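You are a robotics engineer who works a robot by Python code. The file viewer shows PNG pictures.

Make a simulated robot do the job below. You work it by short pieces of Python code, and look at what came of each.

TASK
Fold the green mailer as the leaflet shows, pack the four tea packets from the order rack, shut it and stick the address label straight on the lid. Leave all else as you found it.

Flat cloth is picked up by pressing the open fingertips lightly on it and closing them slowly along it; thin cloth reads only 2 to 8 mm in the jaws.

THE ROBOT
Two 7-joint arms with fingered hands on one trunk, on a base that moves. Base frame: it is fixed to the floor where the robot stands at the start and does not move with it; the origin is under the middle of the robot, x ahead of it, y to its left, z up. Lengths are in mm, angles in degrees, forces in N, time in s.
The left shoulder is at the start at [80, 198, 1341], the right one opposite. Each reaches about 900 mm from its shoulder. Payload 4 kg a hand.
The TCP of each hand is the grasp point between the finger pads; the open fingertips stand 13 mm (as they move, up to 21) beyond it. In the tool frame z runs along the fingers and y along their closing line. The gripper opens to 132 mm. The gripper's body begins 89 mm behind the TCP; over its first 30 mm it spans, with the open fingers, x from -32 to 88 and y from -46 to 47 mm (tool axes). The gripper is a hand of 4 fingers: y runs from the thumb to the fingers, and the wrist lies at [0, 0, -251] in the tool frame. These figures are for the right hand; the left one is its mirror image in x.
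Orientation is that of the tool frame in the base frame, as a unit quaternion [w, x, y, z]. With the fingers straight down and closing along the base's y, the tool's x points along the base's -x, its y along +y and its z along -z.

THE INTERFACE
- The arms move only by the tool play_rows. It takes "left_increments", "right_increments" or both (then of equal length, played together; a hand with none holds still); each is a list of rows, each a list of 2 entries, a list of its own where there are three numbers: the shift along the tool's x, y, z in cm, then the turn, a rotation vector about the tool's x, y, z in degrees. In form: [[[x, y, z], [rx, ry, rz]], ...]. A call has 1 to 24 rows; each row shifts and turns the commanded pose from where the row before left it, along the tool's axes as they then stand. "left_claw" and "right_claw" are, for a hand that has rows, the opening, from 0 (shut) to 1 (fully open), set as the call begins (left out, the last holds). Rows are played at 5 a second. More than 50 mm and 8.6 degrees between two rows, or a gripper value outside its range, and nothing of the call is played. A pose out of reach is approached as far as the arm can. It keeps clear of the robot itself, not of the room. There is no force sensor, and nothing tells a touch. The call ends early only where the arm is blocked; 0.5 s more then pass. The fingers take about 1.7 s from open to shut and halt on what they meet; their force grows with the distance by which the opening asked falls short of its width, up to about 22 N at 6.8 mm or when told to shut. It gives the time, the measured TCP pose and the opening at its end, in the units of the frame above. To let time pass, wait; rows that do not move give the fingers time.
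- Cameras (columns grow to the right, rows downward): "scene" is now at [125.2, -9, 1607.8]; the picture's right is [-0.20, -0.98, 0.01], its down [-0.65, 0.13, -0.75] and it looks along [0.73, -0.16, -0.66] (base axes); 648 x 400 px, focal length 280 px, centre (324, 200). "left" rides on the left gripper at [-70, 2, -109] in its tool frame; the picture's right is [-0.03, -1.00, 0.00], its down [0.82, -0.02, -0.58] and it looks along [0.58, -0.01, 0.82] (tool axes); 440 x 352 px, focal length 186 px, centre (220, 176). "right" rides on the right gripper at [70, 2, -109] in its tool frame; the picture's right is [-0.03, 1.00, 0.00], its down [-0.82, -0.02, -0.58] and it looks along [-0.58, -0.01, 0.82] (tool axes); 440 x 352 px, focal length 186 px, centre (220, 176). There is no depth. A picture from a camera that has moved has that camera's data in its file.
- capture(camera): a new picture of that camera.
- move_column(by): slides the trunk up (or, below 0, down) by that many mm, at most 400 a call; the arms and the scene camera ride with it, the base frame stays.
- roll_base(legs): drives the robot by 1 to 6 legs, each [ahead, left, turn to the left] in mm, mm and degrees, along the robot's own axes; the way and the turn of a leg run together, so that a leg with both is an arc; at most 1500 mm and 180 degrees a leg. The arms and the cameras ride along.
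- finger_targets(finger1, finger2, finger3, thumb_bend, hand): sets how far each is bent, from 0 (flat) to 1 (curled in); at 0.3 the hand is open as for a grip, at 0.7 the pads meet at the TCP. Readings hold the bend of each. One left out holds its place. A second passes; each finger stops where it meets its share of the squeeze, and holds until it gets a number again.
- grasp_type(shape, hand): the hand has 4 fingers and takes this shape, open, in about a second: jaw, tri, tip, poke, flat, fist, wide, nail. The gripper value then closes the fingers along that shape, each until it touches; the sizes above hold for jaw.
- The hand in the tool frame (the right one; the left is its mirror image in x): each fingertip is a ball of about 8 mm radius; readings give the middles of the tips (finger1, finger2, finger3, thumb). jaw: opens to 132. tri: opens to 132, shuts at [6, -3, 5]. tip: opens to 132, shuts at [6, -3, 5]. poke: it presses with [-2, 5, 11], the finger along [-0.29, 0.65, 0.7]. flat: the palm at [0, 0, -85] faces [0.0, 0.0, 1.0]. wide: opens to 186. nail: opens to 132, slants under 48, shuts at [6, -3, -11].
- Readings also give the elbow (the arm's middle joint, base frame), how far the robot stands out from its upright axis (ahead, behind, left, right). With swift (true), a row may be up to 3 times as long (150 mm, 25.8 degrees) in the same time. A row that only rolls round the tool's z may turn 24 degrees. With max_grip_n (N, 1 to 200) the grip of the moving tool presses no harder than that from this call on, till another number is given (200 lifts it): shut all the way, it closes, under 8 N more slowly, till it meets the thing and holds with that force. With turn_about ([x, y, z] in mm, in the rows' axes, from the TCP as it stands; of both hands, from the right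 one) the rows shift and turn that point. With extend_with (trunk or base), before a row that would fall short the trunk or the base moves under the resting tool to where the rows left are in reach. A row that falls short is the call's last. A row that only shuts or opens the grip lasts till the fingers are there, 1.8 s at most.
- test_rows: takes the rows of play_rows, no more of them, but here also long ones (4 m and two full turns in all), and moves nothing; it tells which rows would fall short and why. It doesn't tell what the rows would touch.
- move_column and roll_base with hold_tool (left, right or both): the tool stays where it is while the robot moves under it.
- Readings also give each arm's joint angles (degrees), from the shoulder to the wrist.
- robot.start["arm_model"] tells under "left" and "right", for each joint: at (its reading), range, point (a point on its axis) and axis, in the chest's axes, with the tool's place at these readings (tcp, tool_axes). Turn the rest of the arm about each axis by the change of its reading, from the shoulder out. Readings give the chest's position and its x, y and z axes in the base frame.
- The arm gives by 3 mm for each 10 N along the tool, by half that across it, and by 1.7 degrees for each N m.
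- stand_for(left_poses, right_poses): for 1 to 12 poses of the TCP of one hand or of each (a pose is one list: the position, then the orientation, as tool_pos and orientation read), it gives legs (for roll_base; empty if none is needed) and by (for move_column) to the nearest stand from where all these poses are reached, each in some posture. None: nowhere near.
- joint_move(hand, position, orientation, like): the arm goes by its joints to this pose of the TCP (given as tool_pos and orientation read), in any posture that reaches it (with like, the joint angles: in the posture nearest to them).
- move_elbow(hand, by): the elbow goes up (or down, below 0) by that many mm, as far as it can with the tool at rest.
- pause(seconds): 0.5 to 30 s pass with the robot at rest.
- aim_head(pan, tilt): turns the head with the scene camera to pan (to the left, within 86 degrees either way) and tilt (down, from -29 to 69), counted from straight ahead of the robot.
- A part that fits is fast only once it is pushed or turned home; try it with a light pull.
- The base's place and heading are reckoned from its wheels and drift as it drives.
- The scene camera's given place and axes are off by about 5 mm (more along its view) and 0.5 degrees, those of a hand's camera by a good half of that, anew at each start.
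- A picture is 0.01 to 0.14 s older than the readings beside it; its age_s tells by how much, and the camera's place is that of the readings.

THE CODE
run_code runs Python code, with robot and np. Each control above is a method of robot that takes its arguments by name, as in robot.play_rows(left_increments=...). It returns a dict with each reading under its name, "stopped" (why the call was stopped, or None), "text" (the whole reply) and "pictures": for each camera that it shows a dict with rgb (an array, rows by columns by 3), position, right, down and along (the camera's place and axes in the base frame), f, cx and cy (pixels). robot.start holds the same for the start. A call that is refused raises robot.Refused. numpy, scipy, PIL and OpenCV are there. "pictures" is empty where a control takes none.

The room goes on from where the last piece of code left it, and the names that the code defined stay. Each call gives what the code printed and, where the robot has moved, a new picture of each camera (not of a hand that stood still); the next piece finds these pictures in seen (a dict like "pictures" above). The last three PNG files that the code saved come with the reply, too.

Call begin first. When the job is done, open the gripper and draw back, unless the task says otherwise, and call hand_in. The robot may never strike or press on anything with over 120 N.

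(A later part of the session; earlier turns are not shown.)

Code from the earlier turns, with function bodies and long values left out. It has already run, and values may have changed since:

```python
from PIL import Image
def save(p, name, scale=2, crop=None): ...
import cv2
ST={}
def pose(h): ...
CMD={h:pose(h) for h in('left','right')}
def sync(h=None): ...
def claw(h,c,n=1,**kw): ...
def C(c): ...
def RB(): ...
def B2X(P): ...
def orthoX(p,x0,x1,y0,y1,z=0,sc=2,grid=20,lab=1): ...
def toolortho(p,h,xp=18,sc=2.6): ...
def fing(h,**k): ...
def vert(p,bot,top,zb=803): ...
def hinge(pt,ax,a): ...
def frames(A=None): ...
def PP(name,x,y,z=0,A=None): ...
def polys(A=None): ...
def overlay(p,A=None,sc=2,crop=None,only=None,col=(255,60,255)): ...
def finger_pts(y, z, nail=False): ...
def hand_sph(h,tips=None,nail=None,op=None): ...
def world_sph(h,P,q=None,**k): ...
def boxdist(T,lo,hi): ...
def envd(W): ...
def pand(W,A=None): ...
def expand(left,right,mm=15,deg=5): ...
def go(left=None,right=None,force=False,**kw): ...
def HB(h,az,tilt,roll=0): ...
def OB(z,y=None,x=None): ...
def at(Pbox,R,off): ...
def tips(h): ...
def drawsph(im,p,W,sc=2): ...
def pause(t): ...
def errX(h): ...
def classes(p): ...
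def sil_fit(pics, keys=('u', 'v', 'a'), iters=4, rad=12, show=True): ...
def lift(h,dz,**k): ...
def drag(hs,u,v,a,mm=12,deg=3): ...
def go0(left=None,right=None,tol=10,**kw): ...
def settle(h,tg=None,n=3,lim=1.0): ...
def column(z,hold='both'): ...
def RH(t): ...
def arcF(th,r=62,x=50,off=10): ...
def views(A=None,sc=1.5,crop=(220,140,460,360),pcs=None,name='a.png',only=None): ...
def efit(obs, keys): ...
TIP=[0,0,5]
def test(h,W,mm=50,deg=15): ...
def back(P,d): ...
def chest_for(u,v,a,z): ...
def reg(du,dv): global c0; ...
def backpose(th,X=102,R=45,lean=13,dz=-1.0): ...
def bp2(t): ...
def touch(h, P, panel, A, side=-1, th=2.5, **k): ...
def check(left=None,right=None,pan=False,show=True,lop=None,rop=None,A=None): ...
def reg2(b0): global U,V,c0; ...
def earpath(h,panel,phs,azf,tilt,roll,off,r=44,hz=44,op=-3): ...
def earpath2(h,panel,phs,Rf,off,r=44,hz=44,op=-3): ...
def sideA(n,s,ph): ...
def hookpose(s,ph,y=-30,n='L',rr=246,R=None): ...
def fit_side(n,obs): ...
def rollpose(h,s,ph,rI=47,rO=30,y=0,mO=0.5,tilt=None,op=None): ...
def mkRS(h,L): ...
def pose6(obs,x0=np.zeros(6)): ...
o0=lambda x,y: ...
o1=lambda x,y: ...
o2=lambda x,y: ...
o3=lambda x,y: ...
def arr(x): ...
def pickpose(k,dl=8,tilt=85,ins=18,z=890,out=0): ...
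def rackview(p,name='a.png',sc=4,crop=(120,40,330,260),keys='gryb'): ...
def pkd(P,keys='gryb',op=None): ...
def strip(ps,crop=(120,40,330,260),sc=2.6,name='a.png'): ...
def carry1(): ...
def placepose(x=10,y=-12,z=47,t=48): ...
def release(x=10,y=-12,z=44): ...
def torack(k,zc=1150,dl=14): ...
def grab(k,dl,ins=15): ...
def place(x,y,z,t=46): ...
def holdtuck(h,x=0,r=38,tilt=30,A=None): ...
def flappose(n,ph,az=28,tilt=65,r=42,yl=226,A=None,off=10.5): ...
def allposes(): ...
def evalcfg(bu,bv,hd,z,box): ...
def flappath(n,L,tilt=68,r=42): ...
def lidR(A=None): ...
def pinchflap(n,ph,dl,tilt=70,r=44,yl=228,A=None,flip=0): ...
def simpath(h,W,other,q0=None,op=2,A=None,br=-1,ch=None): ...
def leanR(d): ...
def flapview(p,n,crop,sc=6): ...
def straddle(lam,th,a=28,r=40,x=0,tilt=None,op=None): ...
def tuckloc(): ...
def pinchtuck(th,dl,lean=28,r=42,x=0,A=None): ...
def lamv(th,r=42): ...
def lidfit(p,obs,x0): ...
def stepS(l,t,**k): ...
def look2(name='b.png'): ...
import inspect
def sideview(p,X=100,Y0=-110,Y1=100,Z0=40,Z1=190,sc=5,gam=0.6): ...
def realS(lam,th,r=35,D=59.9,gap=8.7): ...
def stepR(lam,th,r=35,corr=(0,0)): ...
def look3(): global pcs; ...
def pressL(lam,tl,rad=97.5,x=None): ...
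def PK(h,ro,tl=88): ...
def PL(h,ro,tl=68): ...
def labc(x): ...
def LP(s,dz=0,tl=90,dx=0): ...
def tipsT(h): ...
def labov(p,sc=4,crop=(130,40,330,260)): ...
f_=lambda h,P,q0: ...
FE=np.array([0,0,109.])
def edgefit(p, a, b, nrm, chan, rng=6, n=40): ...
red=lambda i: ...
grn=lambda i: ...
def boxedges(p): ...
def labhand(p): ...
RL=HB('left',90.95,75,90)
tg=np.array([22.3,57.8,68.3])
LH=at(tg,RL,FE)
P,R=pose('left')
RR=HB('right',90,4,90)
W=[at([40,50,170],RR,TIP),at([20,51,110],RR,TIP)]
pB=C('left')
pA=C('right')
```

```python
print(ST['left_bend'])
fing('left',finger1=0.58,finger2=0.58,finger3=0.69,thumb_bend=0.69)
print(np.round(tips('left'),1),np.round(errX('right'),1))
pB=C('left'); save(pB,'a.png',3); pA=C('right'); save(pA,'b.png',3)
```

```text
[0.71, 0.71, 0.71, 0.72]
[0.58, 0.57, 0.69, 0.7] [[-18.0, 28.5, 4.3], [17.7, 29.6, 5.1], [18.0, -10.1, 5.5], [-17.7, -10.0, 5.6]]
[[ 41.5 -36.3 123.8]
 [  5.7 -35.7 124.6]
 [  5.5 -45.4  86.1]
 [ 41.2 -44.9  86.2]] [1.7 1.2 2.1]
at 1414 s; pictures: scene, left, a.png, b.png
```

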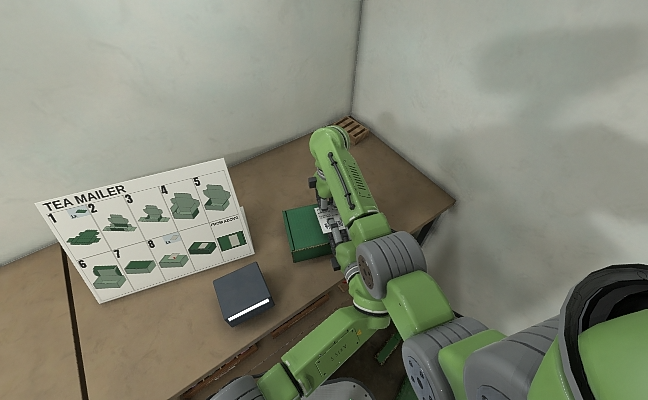

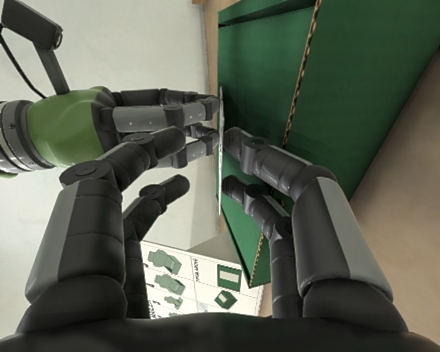

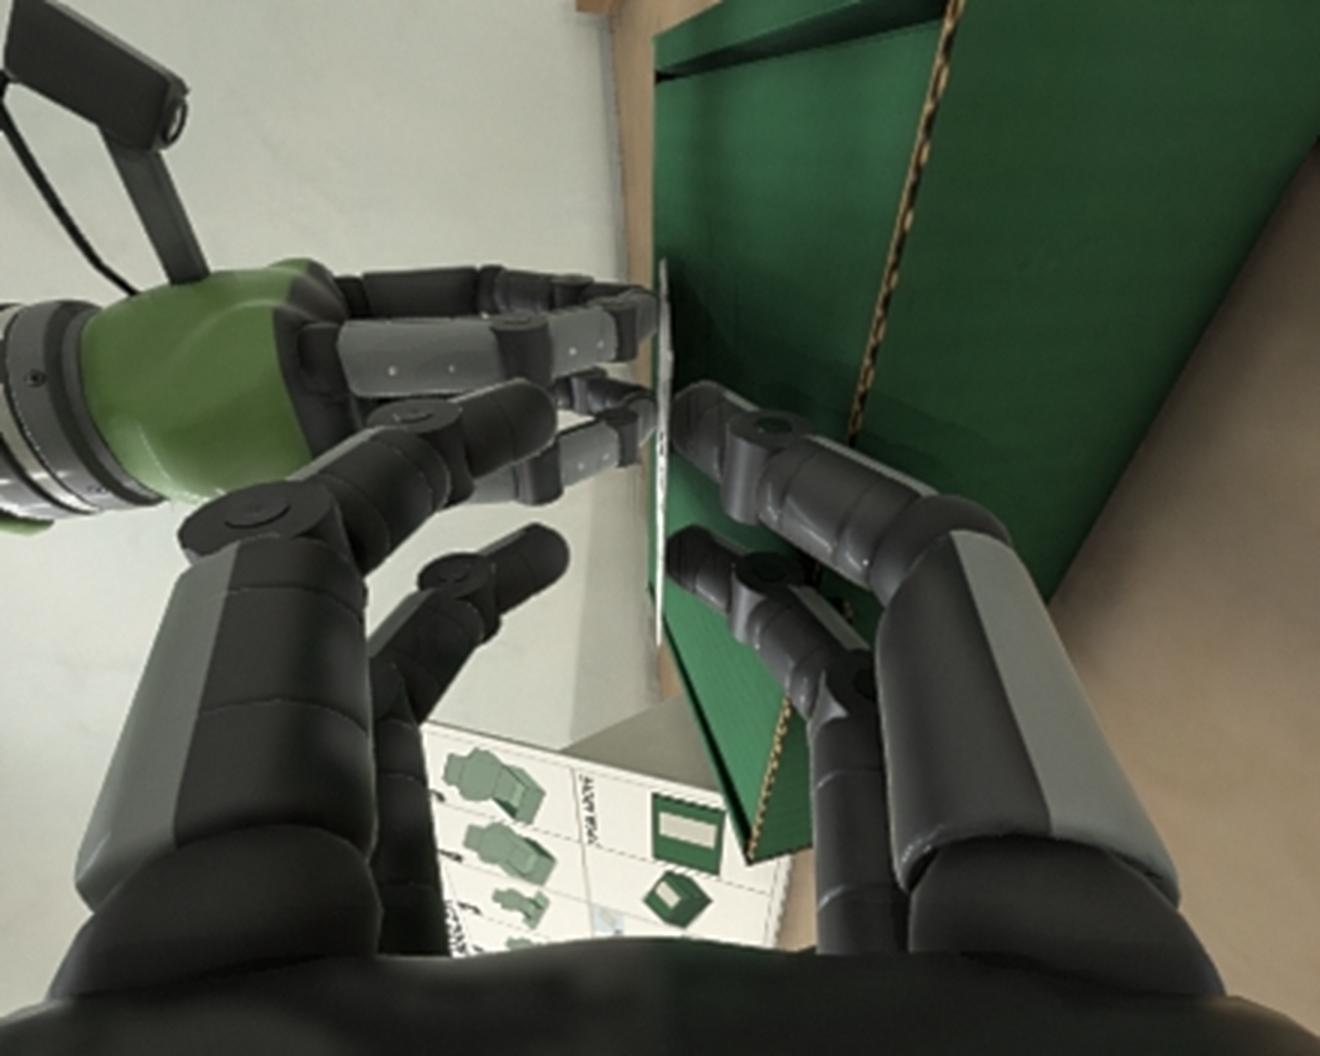

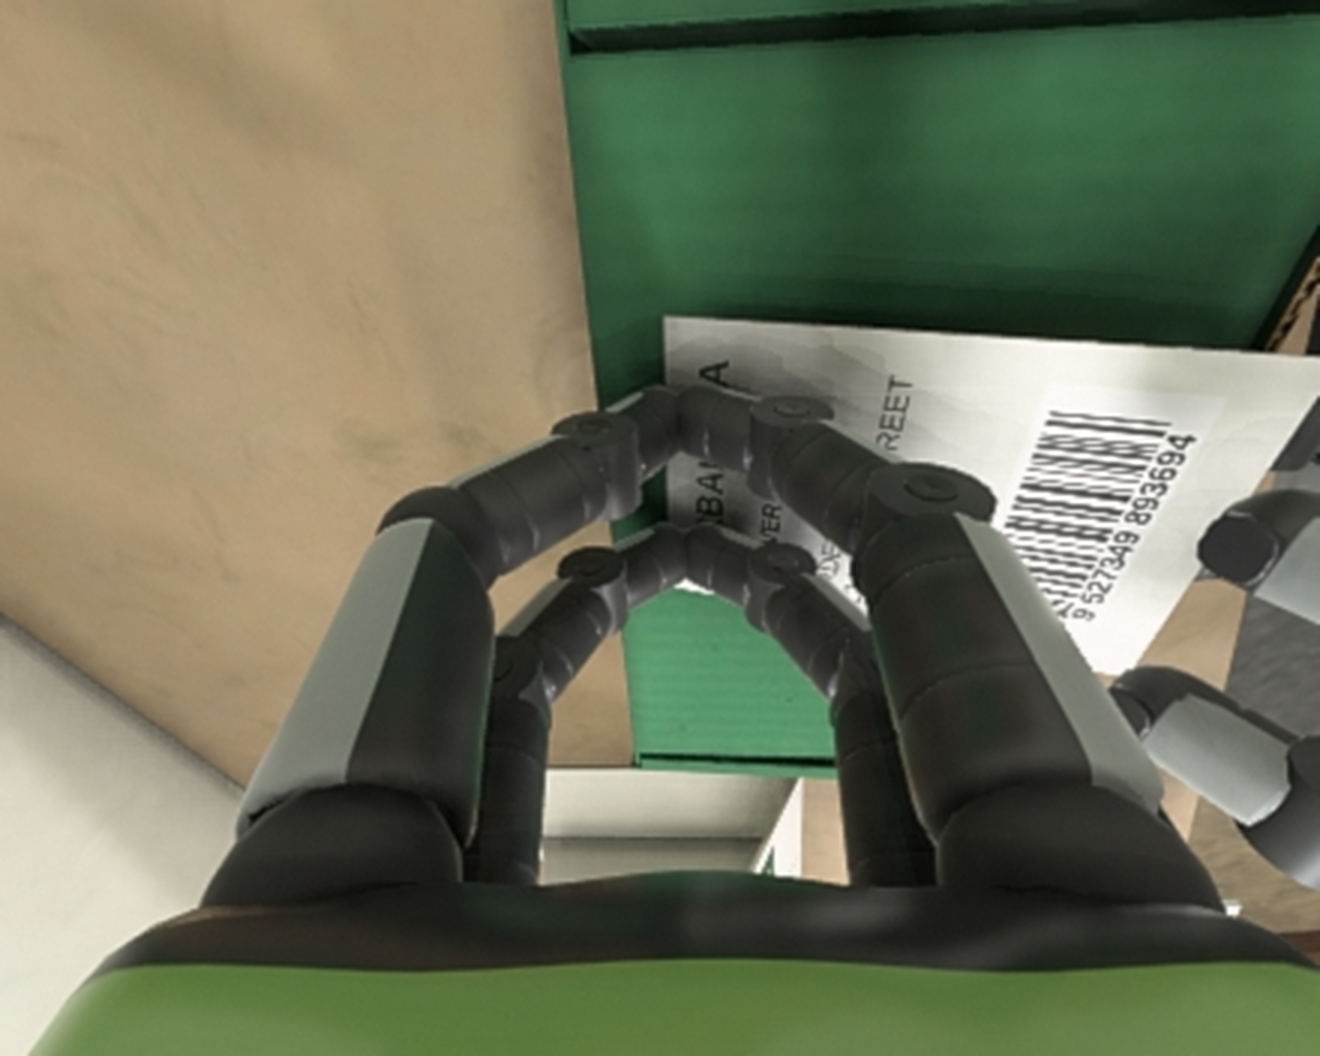

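```python
go(right=at([20,52,74.5],RR,TIP),mm=2,deg=3,tol=None,force=True,quiet=True)
P0,R0=CMD['left']
def offL(dy,dz): return (P0+RB()@np.array([0,dy,dz]),R0)
go(left=offL(-9,-3),mm=1.5,deg=3,tol=None,force=True,quiet=True); print(np.round(tips('left')[2:],1),np.round(errX('right'),1)); pa1=C('right'); pb1=C('left')
go(left=offL(-25,-4.5),right=at([20,52,73.8],RR,TIP),mm=1.2,deg=3,tol=None,force=True,quiet=True); print(np.round(tips('left')[2:],1),np.round(errX('right'),1)); pa2=C('right'); pb2=C('left')
Image.fromarray(np.vstack([np.hstack([cv2.resize(p['rgb'],None,fx=2,fy=2,interpolation=cv2.INTER_CUBIC) for p in r]) for r in ((pa1,pb1),(pa2,pb2))])).save('a.png')
```

```text
[[  5.9 -53.6  85.1]
 [ 41.6 -52.8  83.3]] [1.4 1.4 4.1]
[[  4.5 -71.   81.2]
 [ 40.6 -70.3  81.1]] [1.4 1.4 4.6]
at 1419 s; pictures: scene, left, a.png
```

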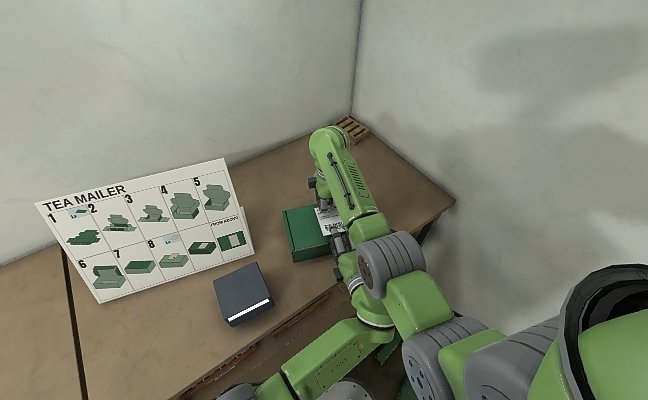

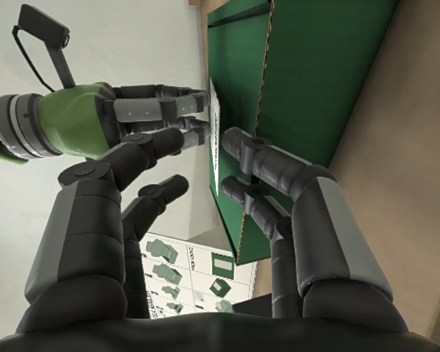

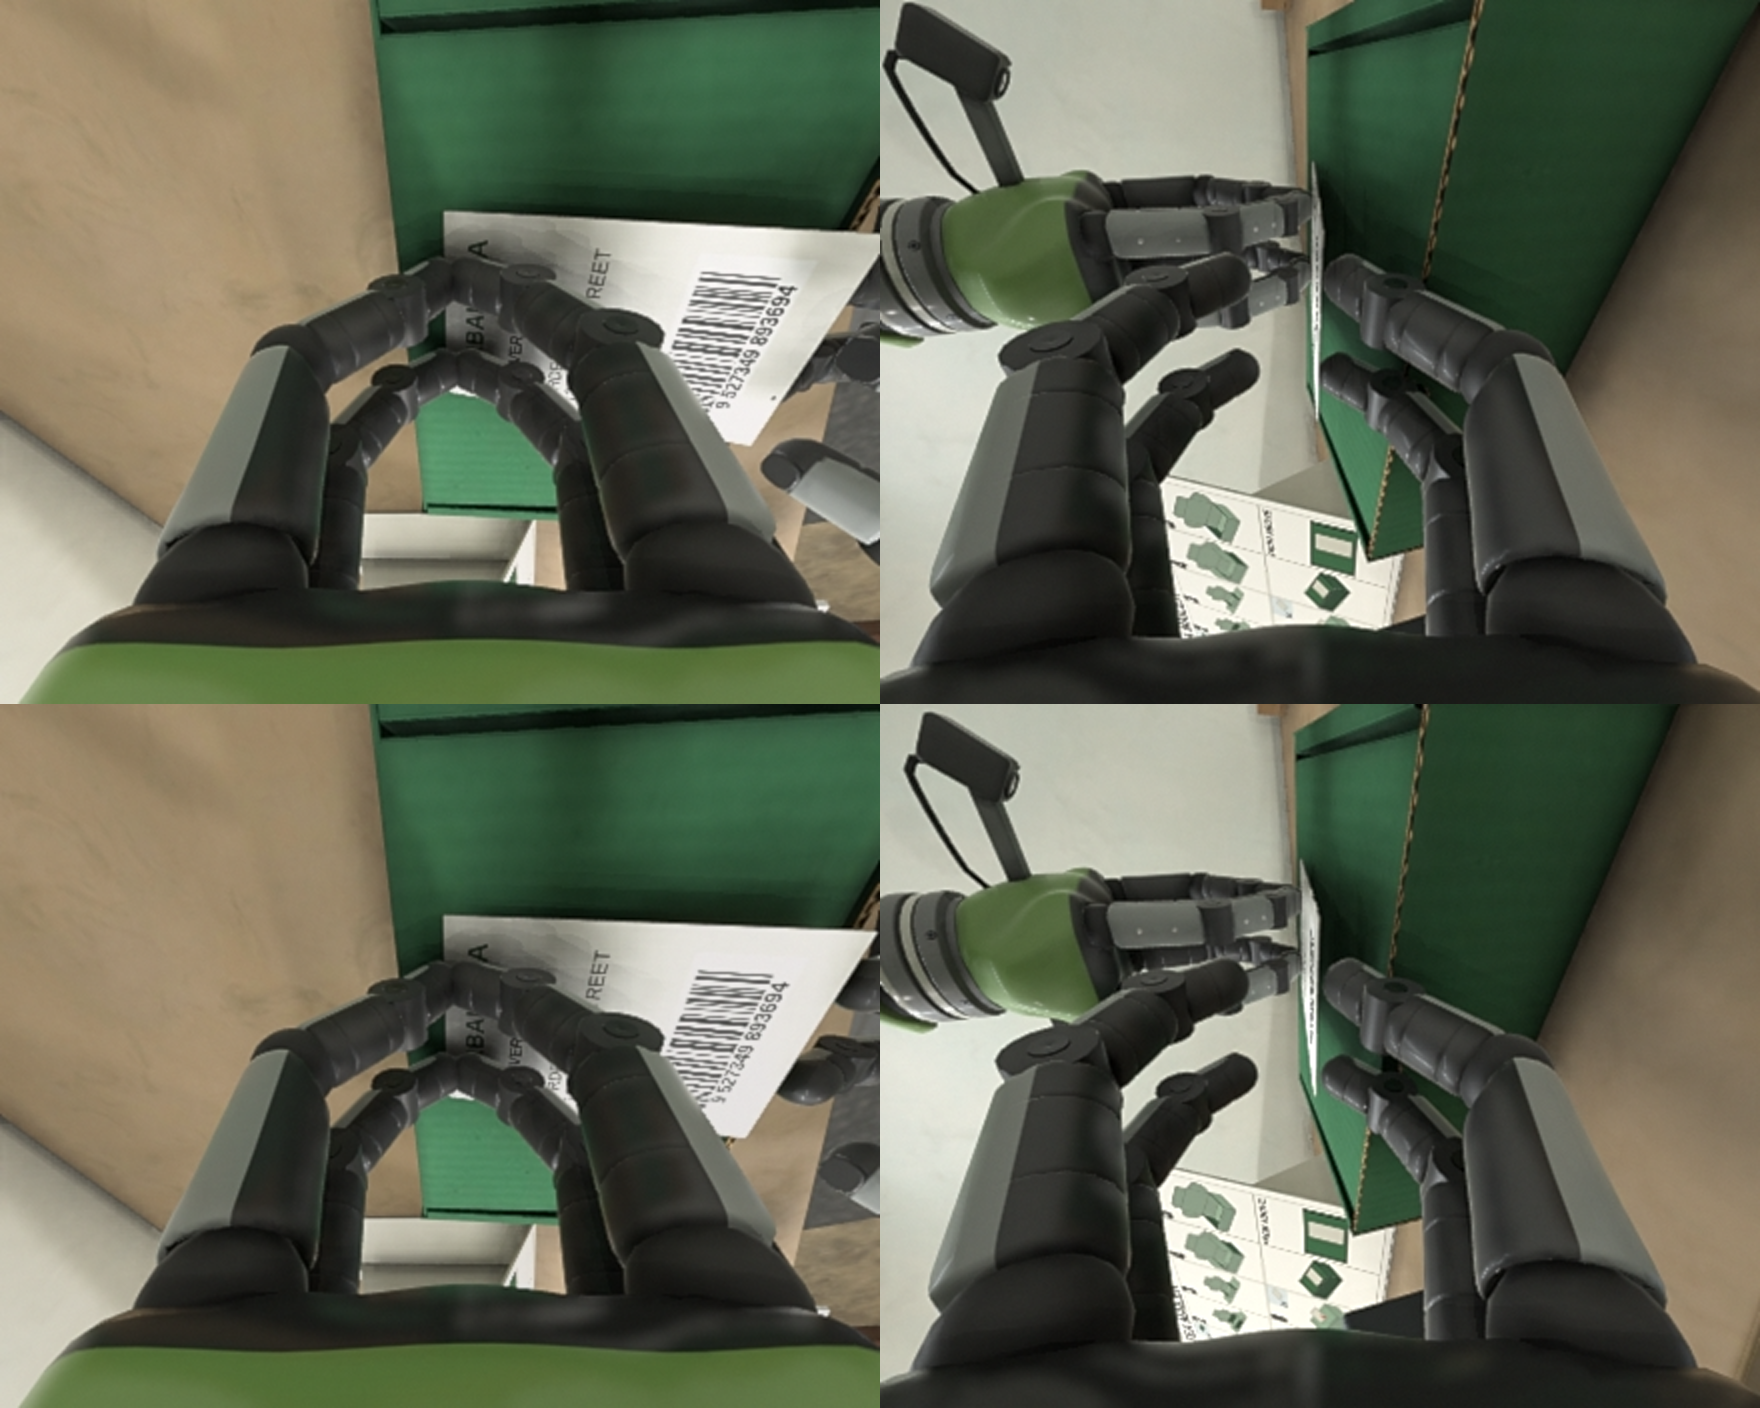

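```python
go(left=[offL(-38,-4),offL(-38,35)],mm=8,deg=3,tol=None,force=True,quiet=True)
claw('left',0,6,max_grip_n=200)
R45=HB('left',90,45,90)
W=[at([20,-70,135],R45,TIP),at([20,-40,115],R45,TIP)]
check(left=W,lop=0); check(left=W+[at([20,-40,78],R45,TIP)],lop=0); test('left',W+[at([20,-40,78],R45,TIP)])
go(left=W,mm=12,deg=4,tol=None,force=True,quiet=True); settle('left'); print(np.round(tips('left'),1),np.round(errX('right'),1))
pa2=C('right'); pb2=C('left'); Image.fromarray(np.hstack([cv2.resize(p['rgb'],None,fx=2,fy=2,interpolation=cv2.INTER_CUBIC) for p in (pa2,pb2)])).save('a.png')
```

```text
check {'hands': -83} ik {'left': 0.2} {'left': [-51, -7, 50, 62, -8, -94, 82]}
check {'hands': -83} ik {'left': 0.2} {'left': [-51, -6, 46, 60, -11, -88, 83]}
left hand would fall short: row 2, 3, 4, 5 (row 2: the arm would meet the other arm; short by 6.0 mm and 13.0 degrees; the last pose is in reach with the trunk moved by 50.0 mm; with extend_with the robot looks for a place from which the rows are in reach)
[[ 39.3 -74.1 137.2]
 [  2.9 -74.2 137.8]
 [  3.3 -78.4 128.1]
 [ 39.1 -78.6 129.8]] [1.4 1.4 4.6]
at 1425 s; pictures: scene, left, a.png
```

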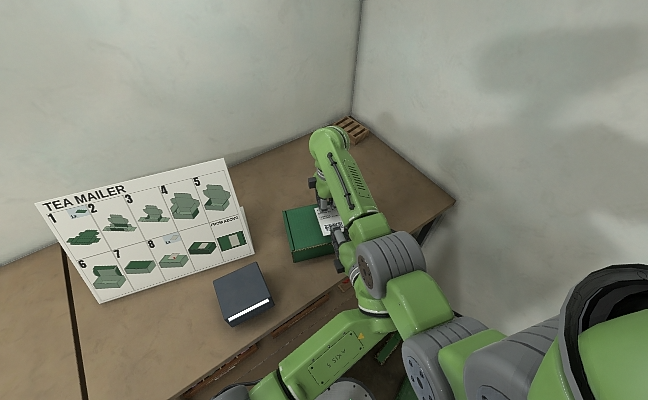

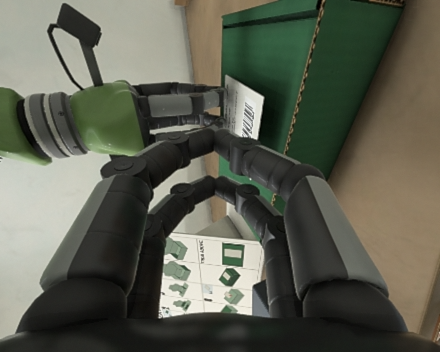

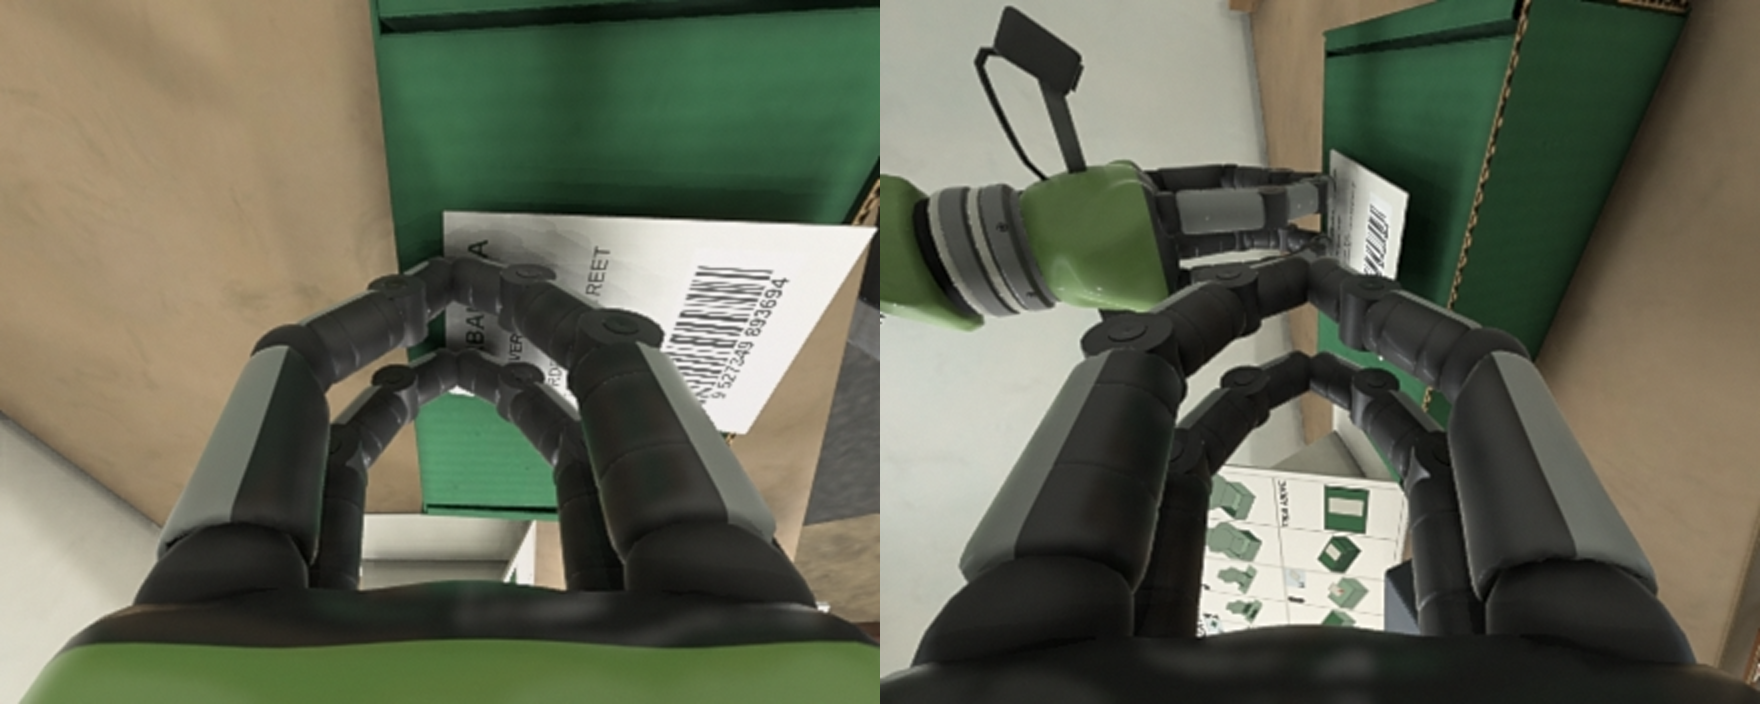

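```python
sync('left') if 'h' in inspect.signature(sync).parameters else None
P,R=pose('left'); print('tilt',np.degrees(np.arccos(-R[2,2])),np.round(errX('left'),1))
for tl in (72,68,64):
    Rt=HB('left',90,tl,90); W=[at([20,-76,120],HB('left',90,72,90),TIP),at([20,-50,108],HB('left',90,72,90),TIP),at([20,-47,95],Rt,TIP),at([20,-47,81],Rt,TIP)]
    check(left=W,lop=0); test('left',W)
```

```text
tilt 67.70353773125127 [0. 0. 0.]
check {'hands': 18} ik {'left': 0.3} {'left': [-59, -7, 35, 59, -50, -76, 106]}
every row is in reach
check {'hands': 18} ik {'left': 0.3} {'left': [-58, -8, 37, 60, -45, -76, 102]}
every row is in reach
check {'hands': 2} ik {'left': 0.3} {'left': [-57, -9, 40, 61, -39, -78, 98]}
every row is in reach
at 1425 s; pictures: scene
```

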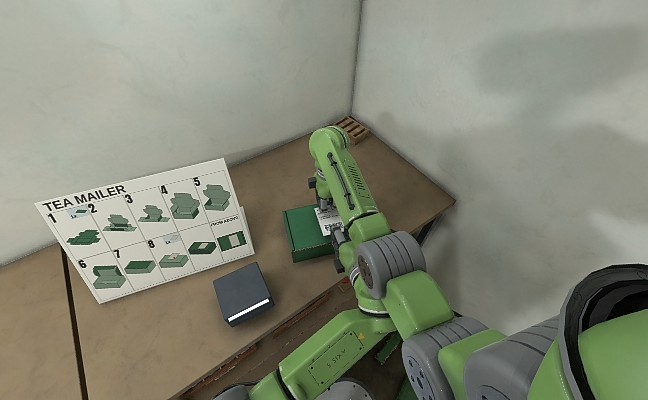

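```python
R72=HB('left',90,72,90); R67=HB('left',90,67,90)
go(left=[at([20,-76,122],R72,TIP),at([20,-48,113],R72,TIP)],mm=8,deg=2,tol=None,force=True,quiet=True)
for z,Rt in ((103,R72),(97,HB('left',90,70,90)),(92,HB('left',90,68,90))):
    go(left=at([20,-46,z],Rt,TIP),mm=2,deg=2,tol=None,force=True,quiet=True); print(z,np.round(errX('left'),1),np.round(tips('left')[2:].mean(0),1),np.round(errX('right'),1))
pa2=C('right'); pb2=C('left'); Image.fromarray(np.hstack([cv2.resize(p['rgb'],None,fx=2,fy=2,interpolation=cv2.INTER_CUBIC) for p in (pa2,pb2)])).save('a.png')
```

```text
103 [0.5 0.9 0.2] [ 20.2 -46.3 100.9] [1.4 1.2 4.5]
97 [0.8 2.2 2.2] [ 20.5 -45.   97. ] [1.4 1.4 4.5]
92 [-0.8  1.4  2.9] [ 18.9 -46.   92.8] [1.5 1.3 4.5]
at 1431 s; pictures: scene, left, a.png
```

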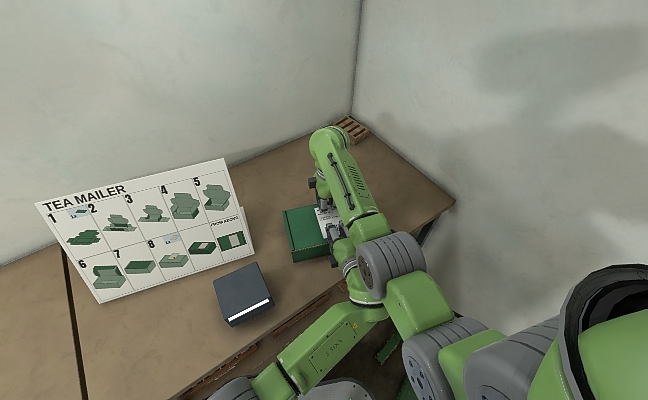

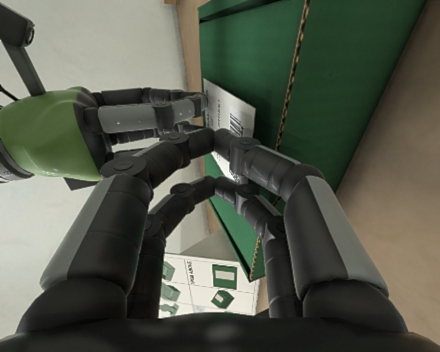

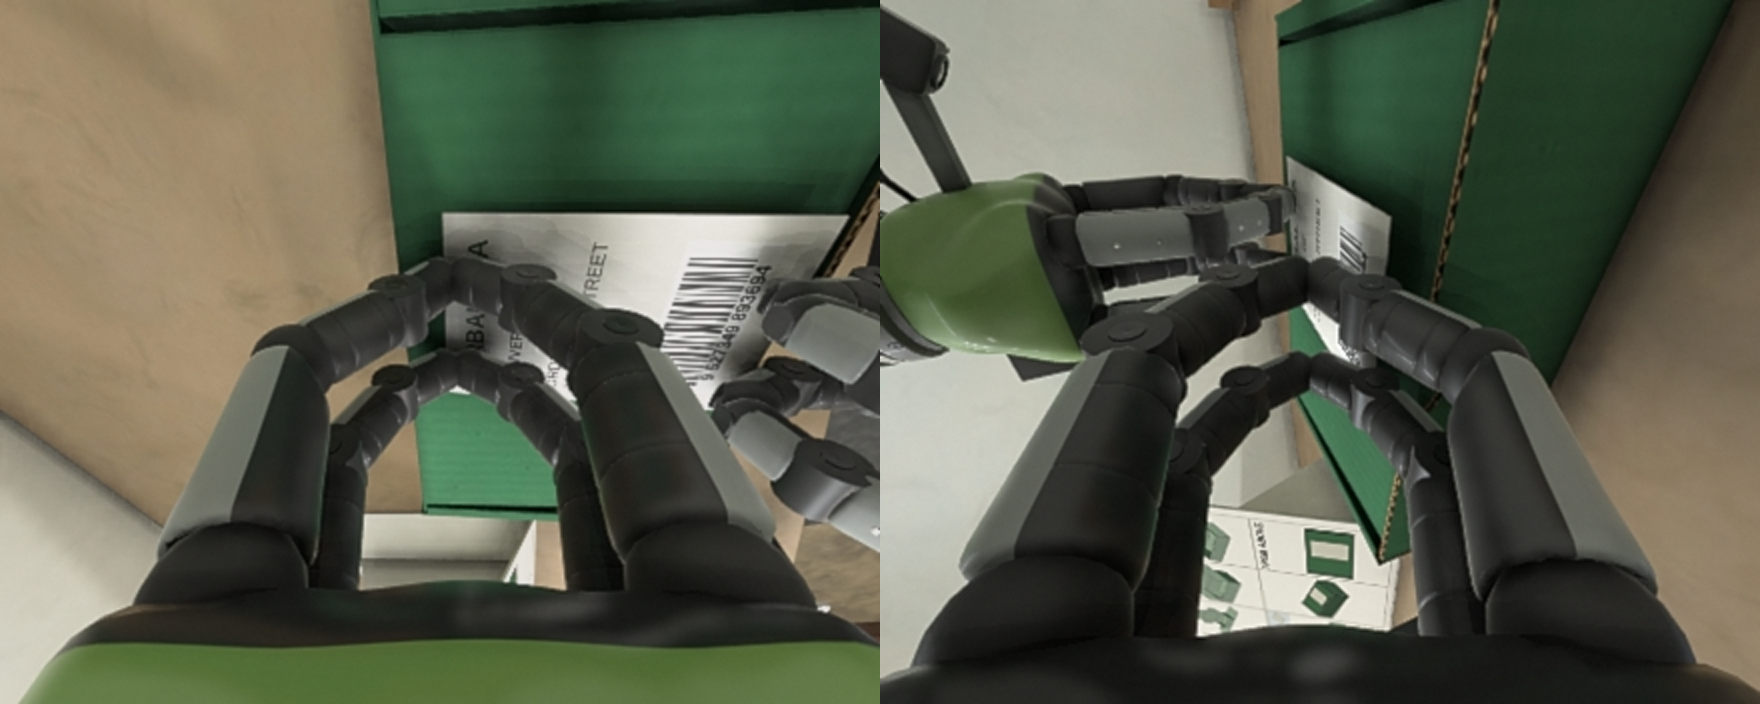

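```python
for z,tl in ((88,67),(85,66),(82,65.5),(79.5,65)):
    go(left=at([20,-48,z],HB('left',90,tl,90),TIP),mm=2,deg=2,tol=None,force=True,quiet=True); e=errX('left'); print(z,np.round(e,1),np.round(tips('left')[2:].mean(0),1),np.round(errX('right'),1),ST['left_fingertips'][2:])
    if e[2]>4.5: break
pa2=C('right'); pb2=C('left'); Image.fromarray(np.hstack([cv2.resize(p['rgb'],None,fx=2,fy=2,interpolation=cv2.INTER_CUBIC) for p in (pa2,pb2)])).save('a.png'); save(pb2,'b.png',5,(180,40,340,240))
```

```text
88 [-1.5  2.   0.8] [ 18.2 -47.4  86.7] [1.4 1.4 4.6] [[18.2, -3.1, 5.1], [-17.6, -1.9, 4.0]]
85 [-2.2  1.4  0.6] [ 17.5 -48.1  83.5] [1.5 1.3 4.6] [[18.2, -3.1, 5.1], [-17.6, -1.9, 4.0]]
82 [-0.7  1.5  2.6] [ 19.2 -48.6  83.6] [1.4 1.2 4.6] [[17.7, -1.7, 3.1], [-17.6, -1.9, 4.0]]
79.5 [0.4 0.8 3.5] [ 20.2 -48.7  82.4] [1.4 1.2 4.6] [[17.9, -0.4, 3.7], [-17.6, -1.9, 4.0]]
at 1434 s; pictures: scene, left, a.png, b.png
```

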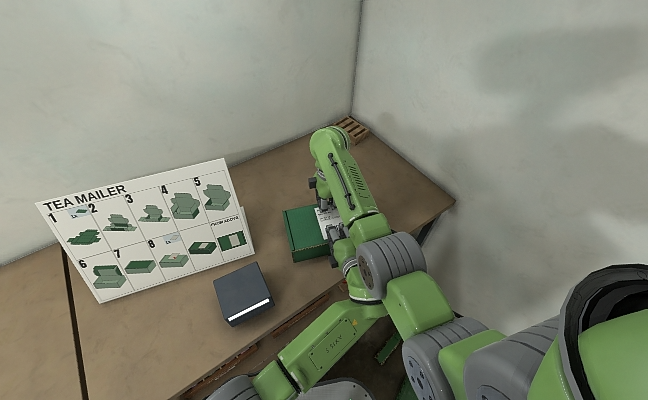

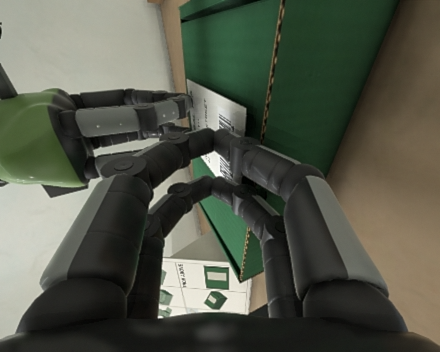

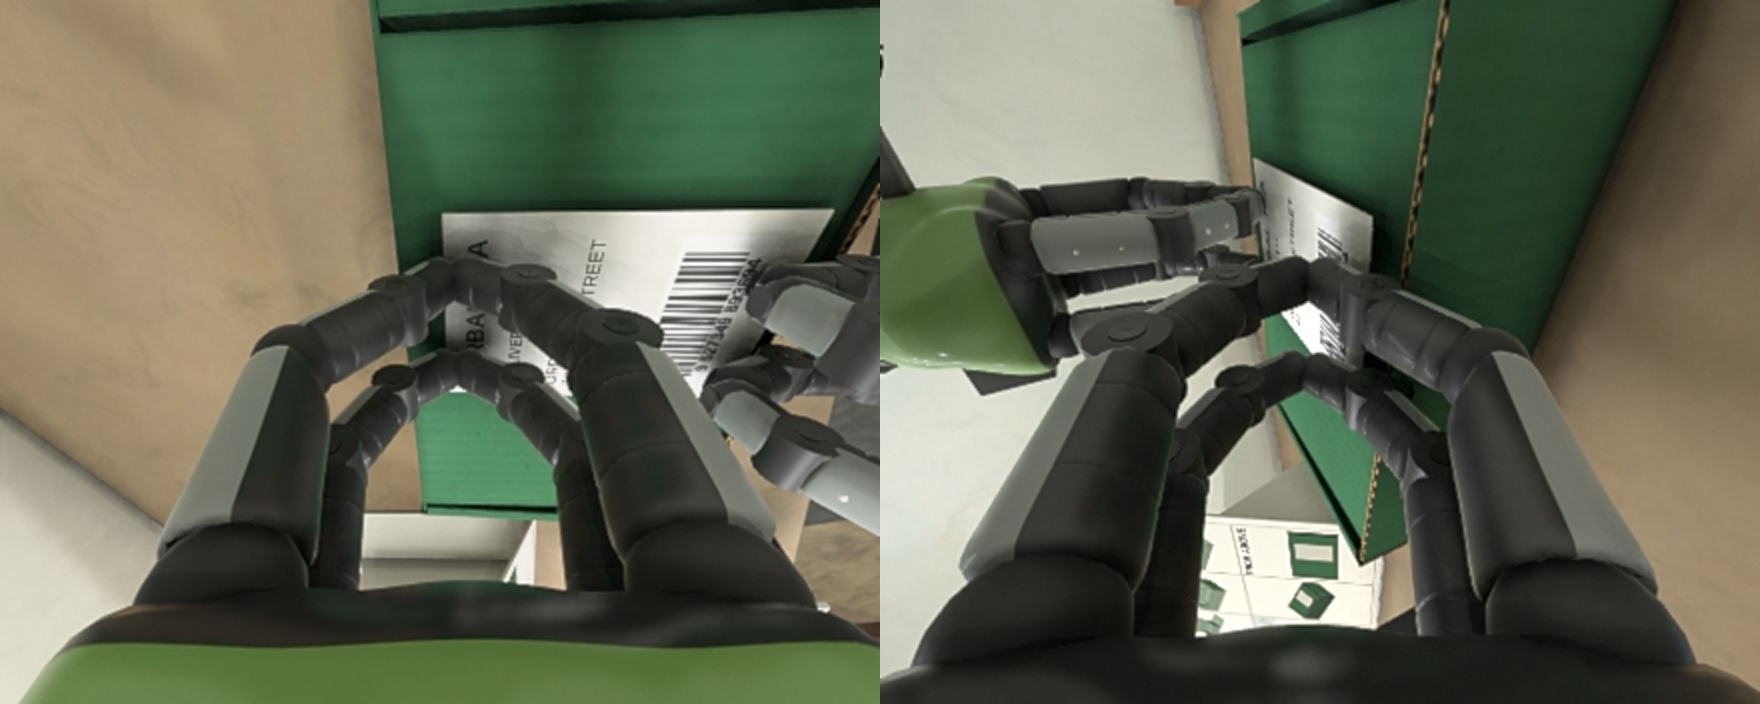

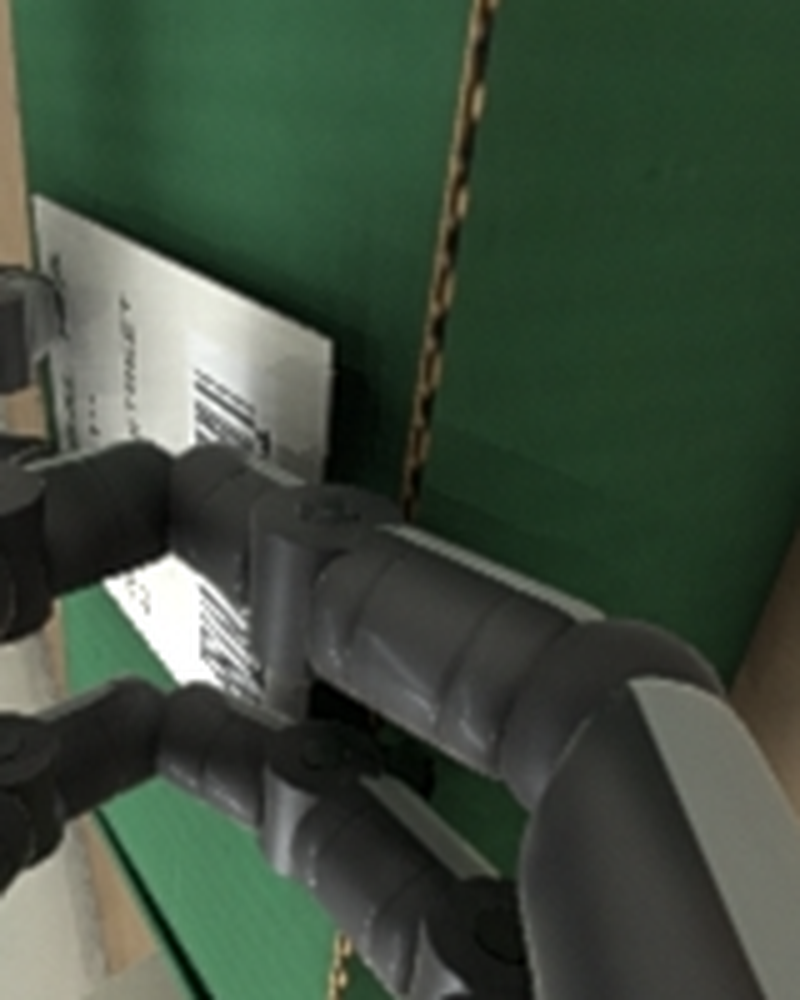

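```python
go(left=[at([20,-48,92],HB('left',90,68,90),TIP),at([20,-52,105],R72,TIP)],mm=3,deg=2,tol=None,force=True,quiet=True)
pa1=C('right'); pb1=C('left')
go(left=[at([20,-110,100],HB('left',90,78,90),TIP)],mm=10,deg=2,tol=None,force=True,quiet=True)
pa2=C('right'); pb2=C('left'); Image.fromarray(np.vstack([np.hstack([cv2.resize(p['rgb'],None,fx=2,fy=2,interpolation=cv2.INTER_CUBIC) for p in r]) for r in ((pa1,pb1),(pa2,pb2))])).save('a.png')
```

```text
at 1438 s; pictures: scene, left, a.png
```

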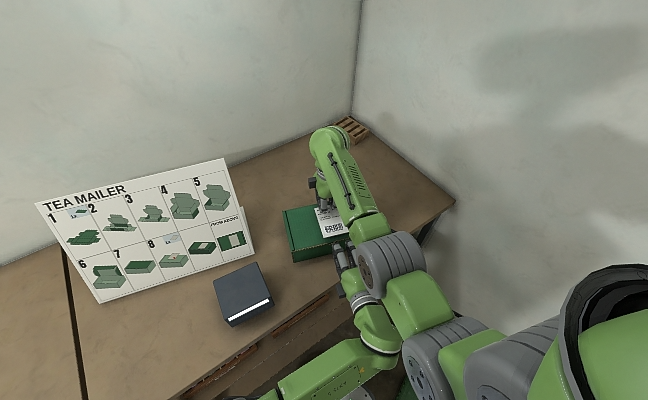

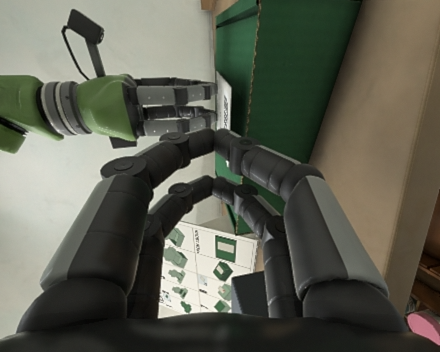

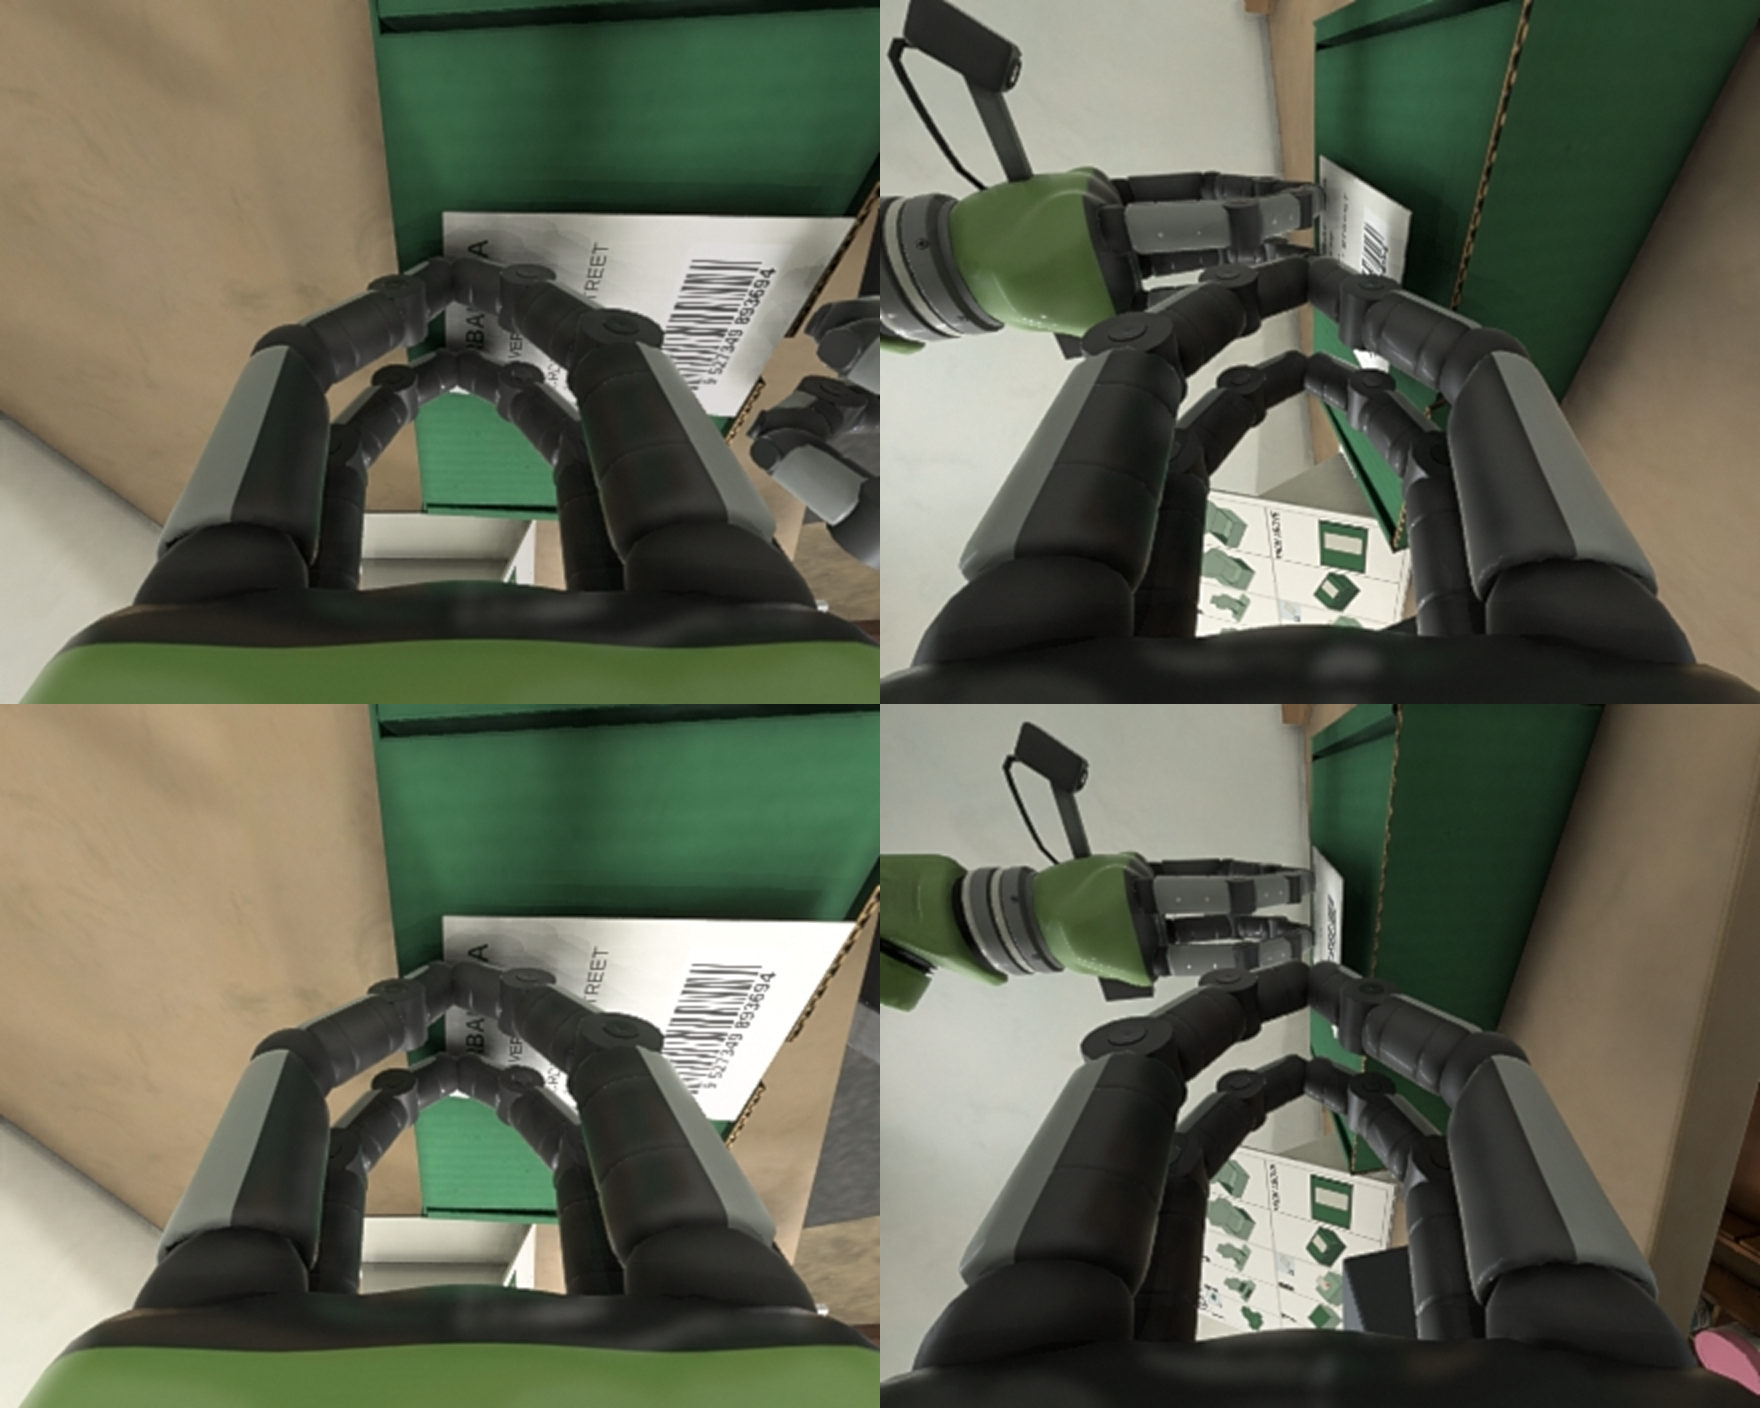

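```python
Pr,Rr=pose('right'); c=B2X(Pr+Rr@np.array(TIP)); print(c)
out=[]
for z in (78,81,90):
    go(right=at([20.5,52.7,z],RR,TIP),mm=1.5,deg=3,tol=None,force=True,quiet=True); print(z,np.round(errX('right'),1)); out.append((C('right'),C('left')))
Image.fromarray(np.vstack([np.hstack([cv2.resize(r[0]['rgb'][:260],None,fx=2,fy=2,interpolation=cv2.INTER_CUBIC),cv2.resize(r[1]['rgb'][40:170,140:320],None,fx=4,fy=4,interpolation=cv2.INTER_CUBIC)]) for r in out])).save('a.png')
```

```text
[21.4  53.22 78.41]
78 [1.2 0.4 0.6]
81 [1.9 0.5 0.5]
90 [1.7 2.1 1.5]
at 1441 s; pictures: scene, right, a.png
```

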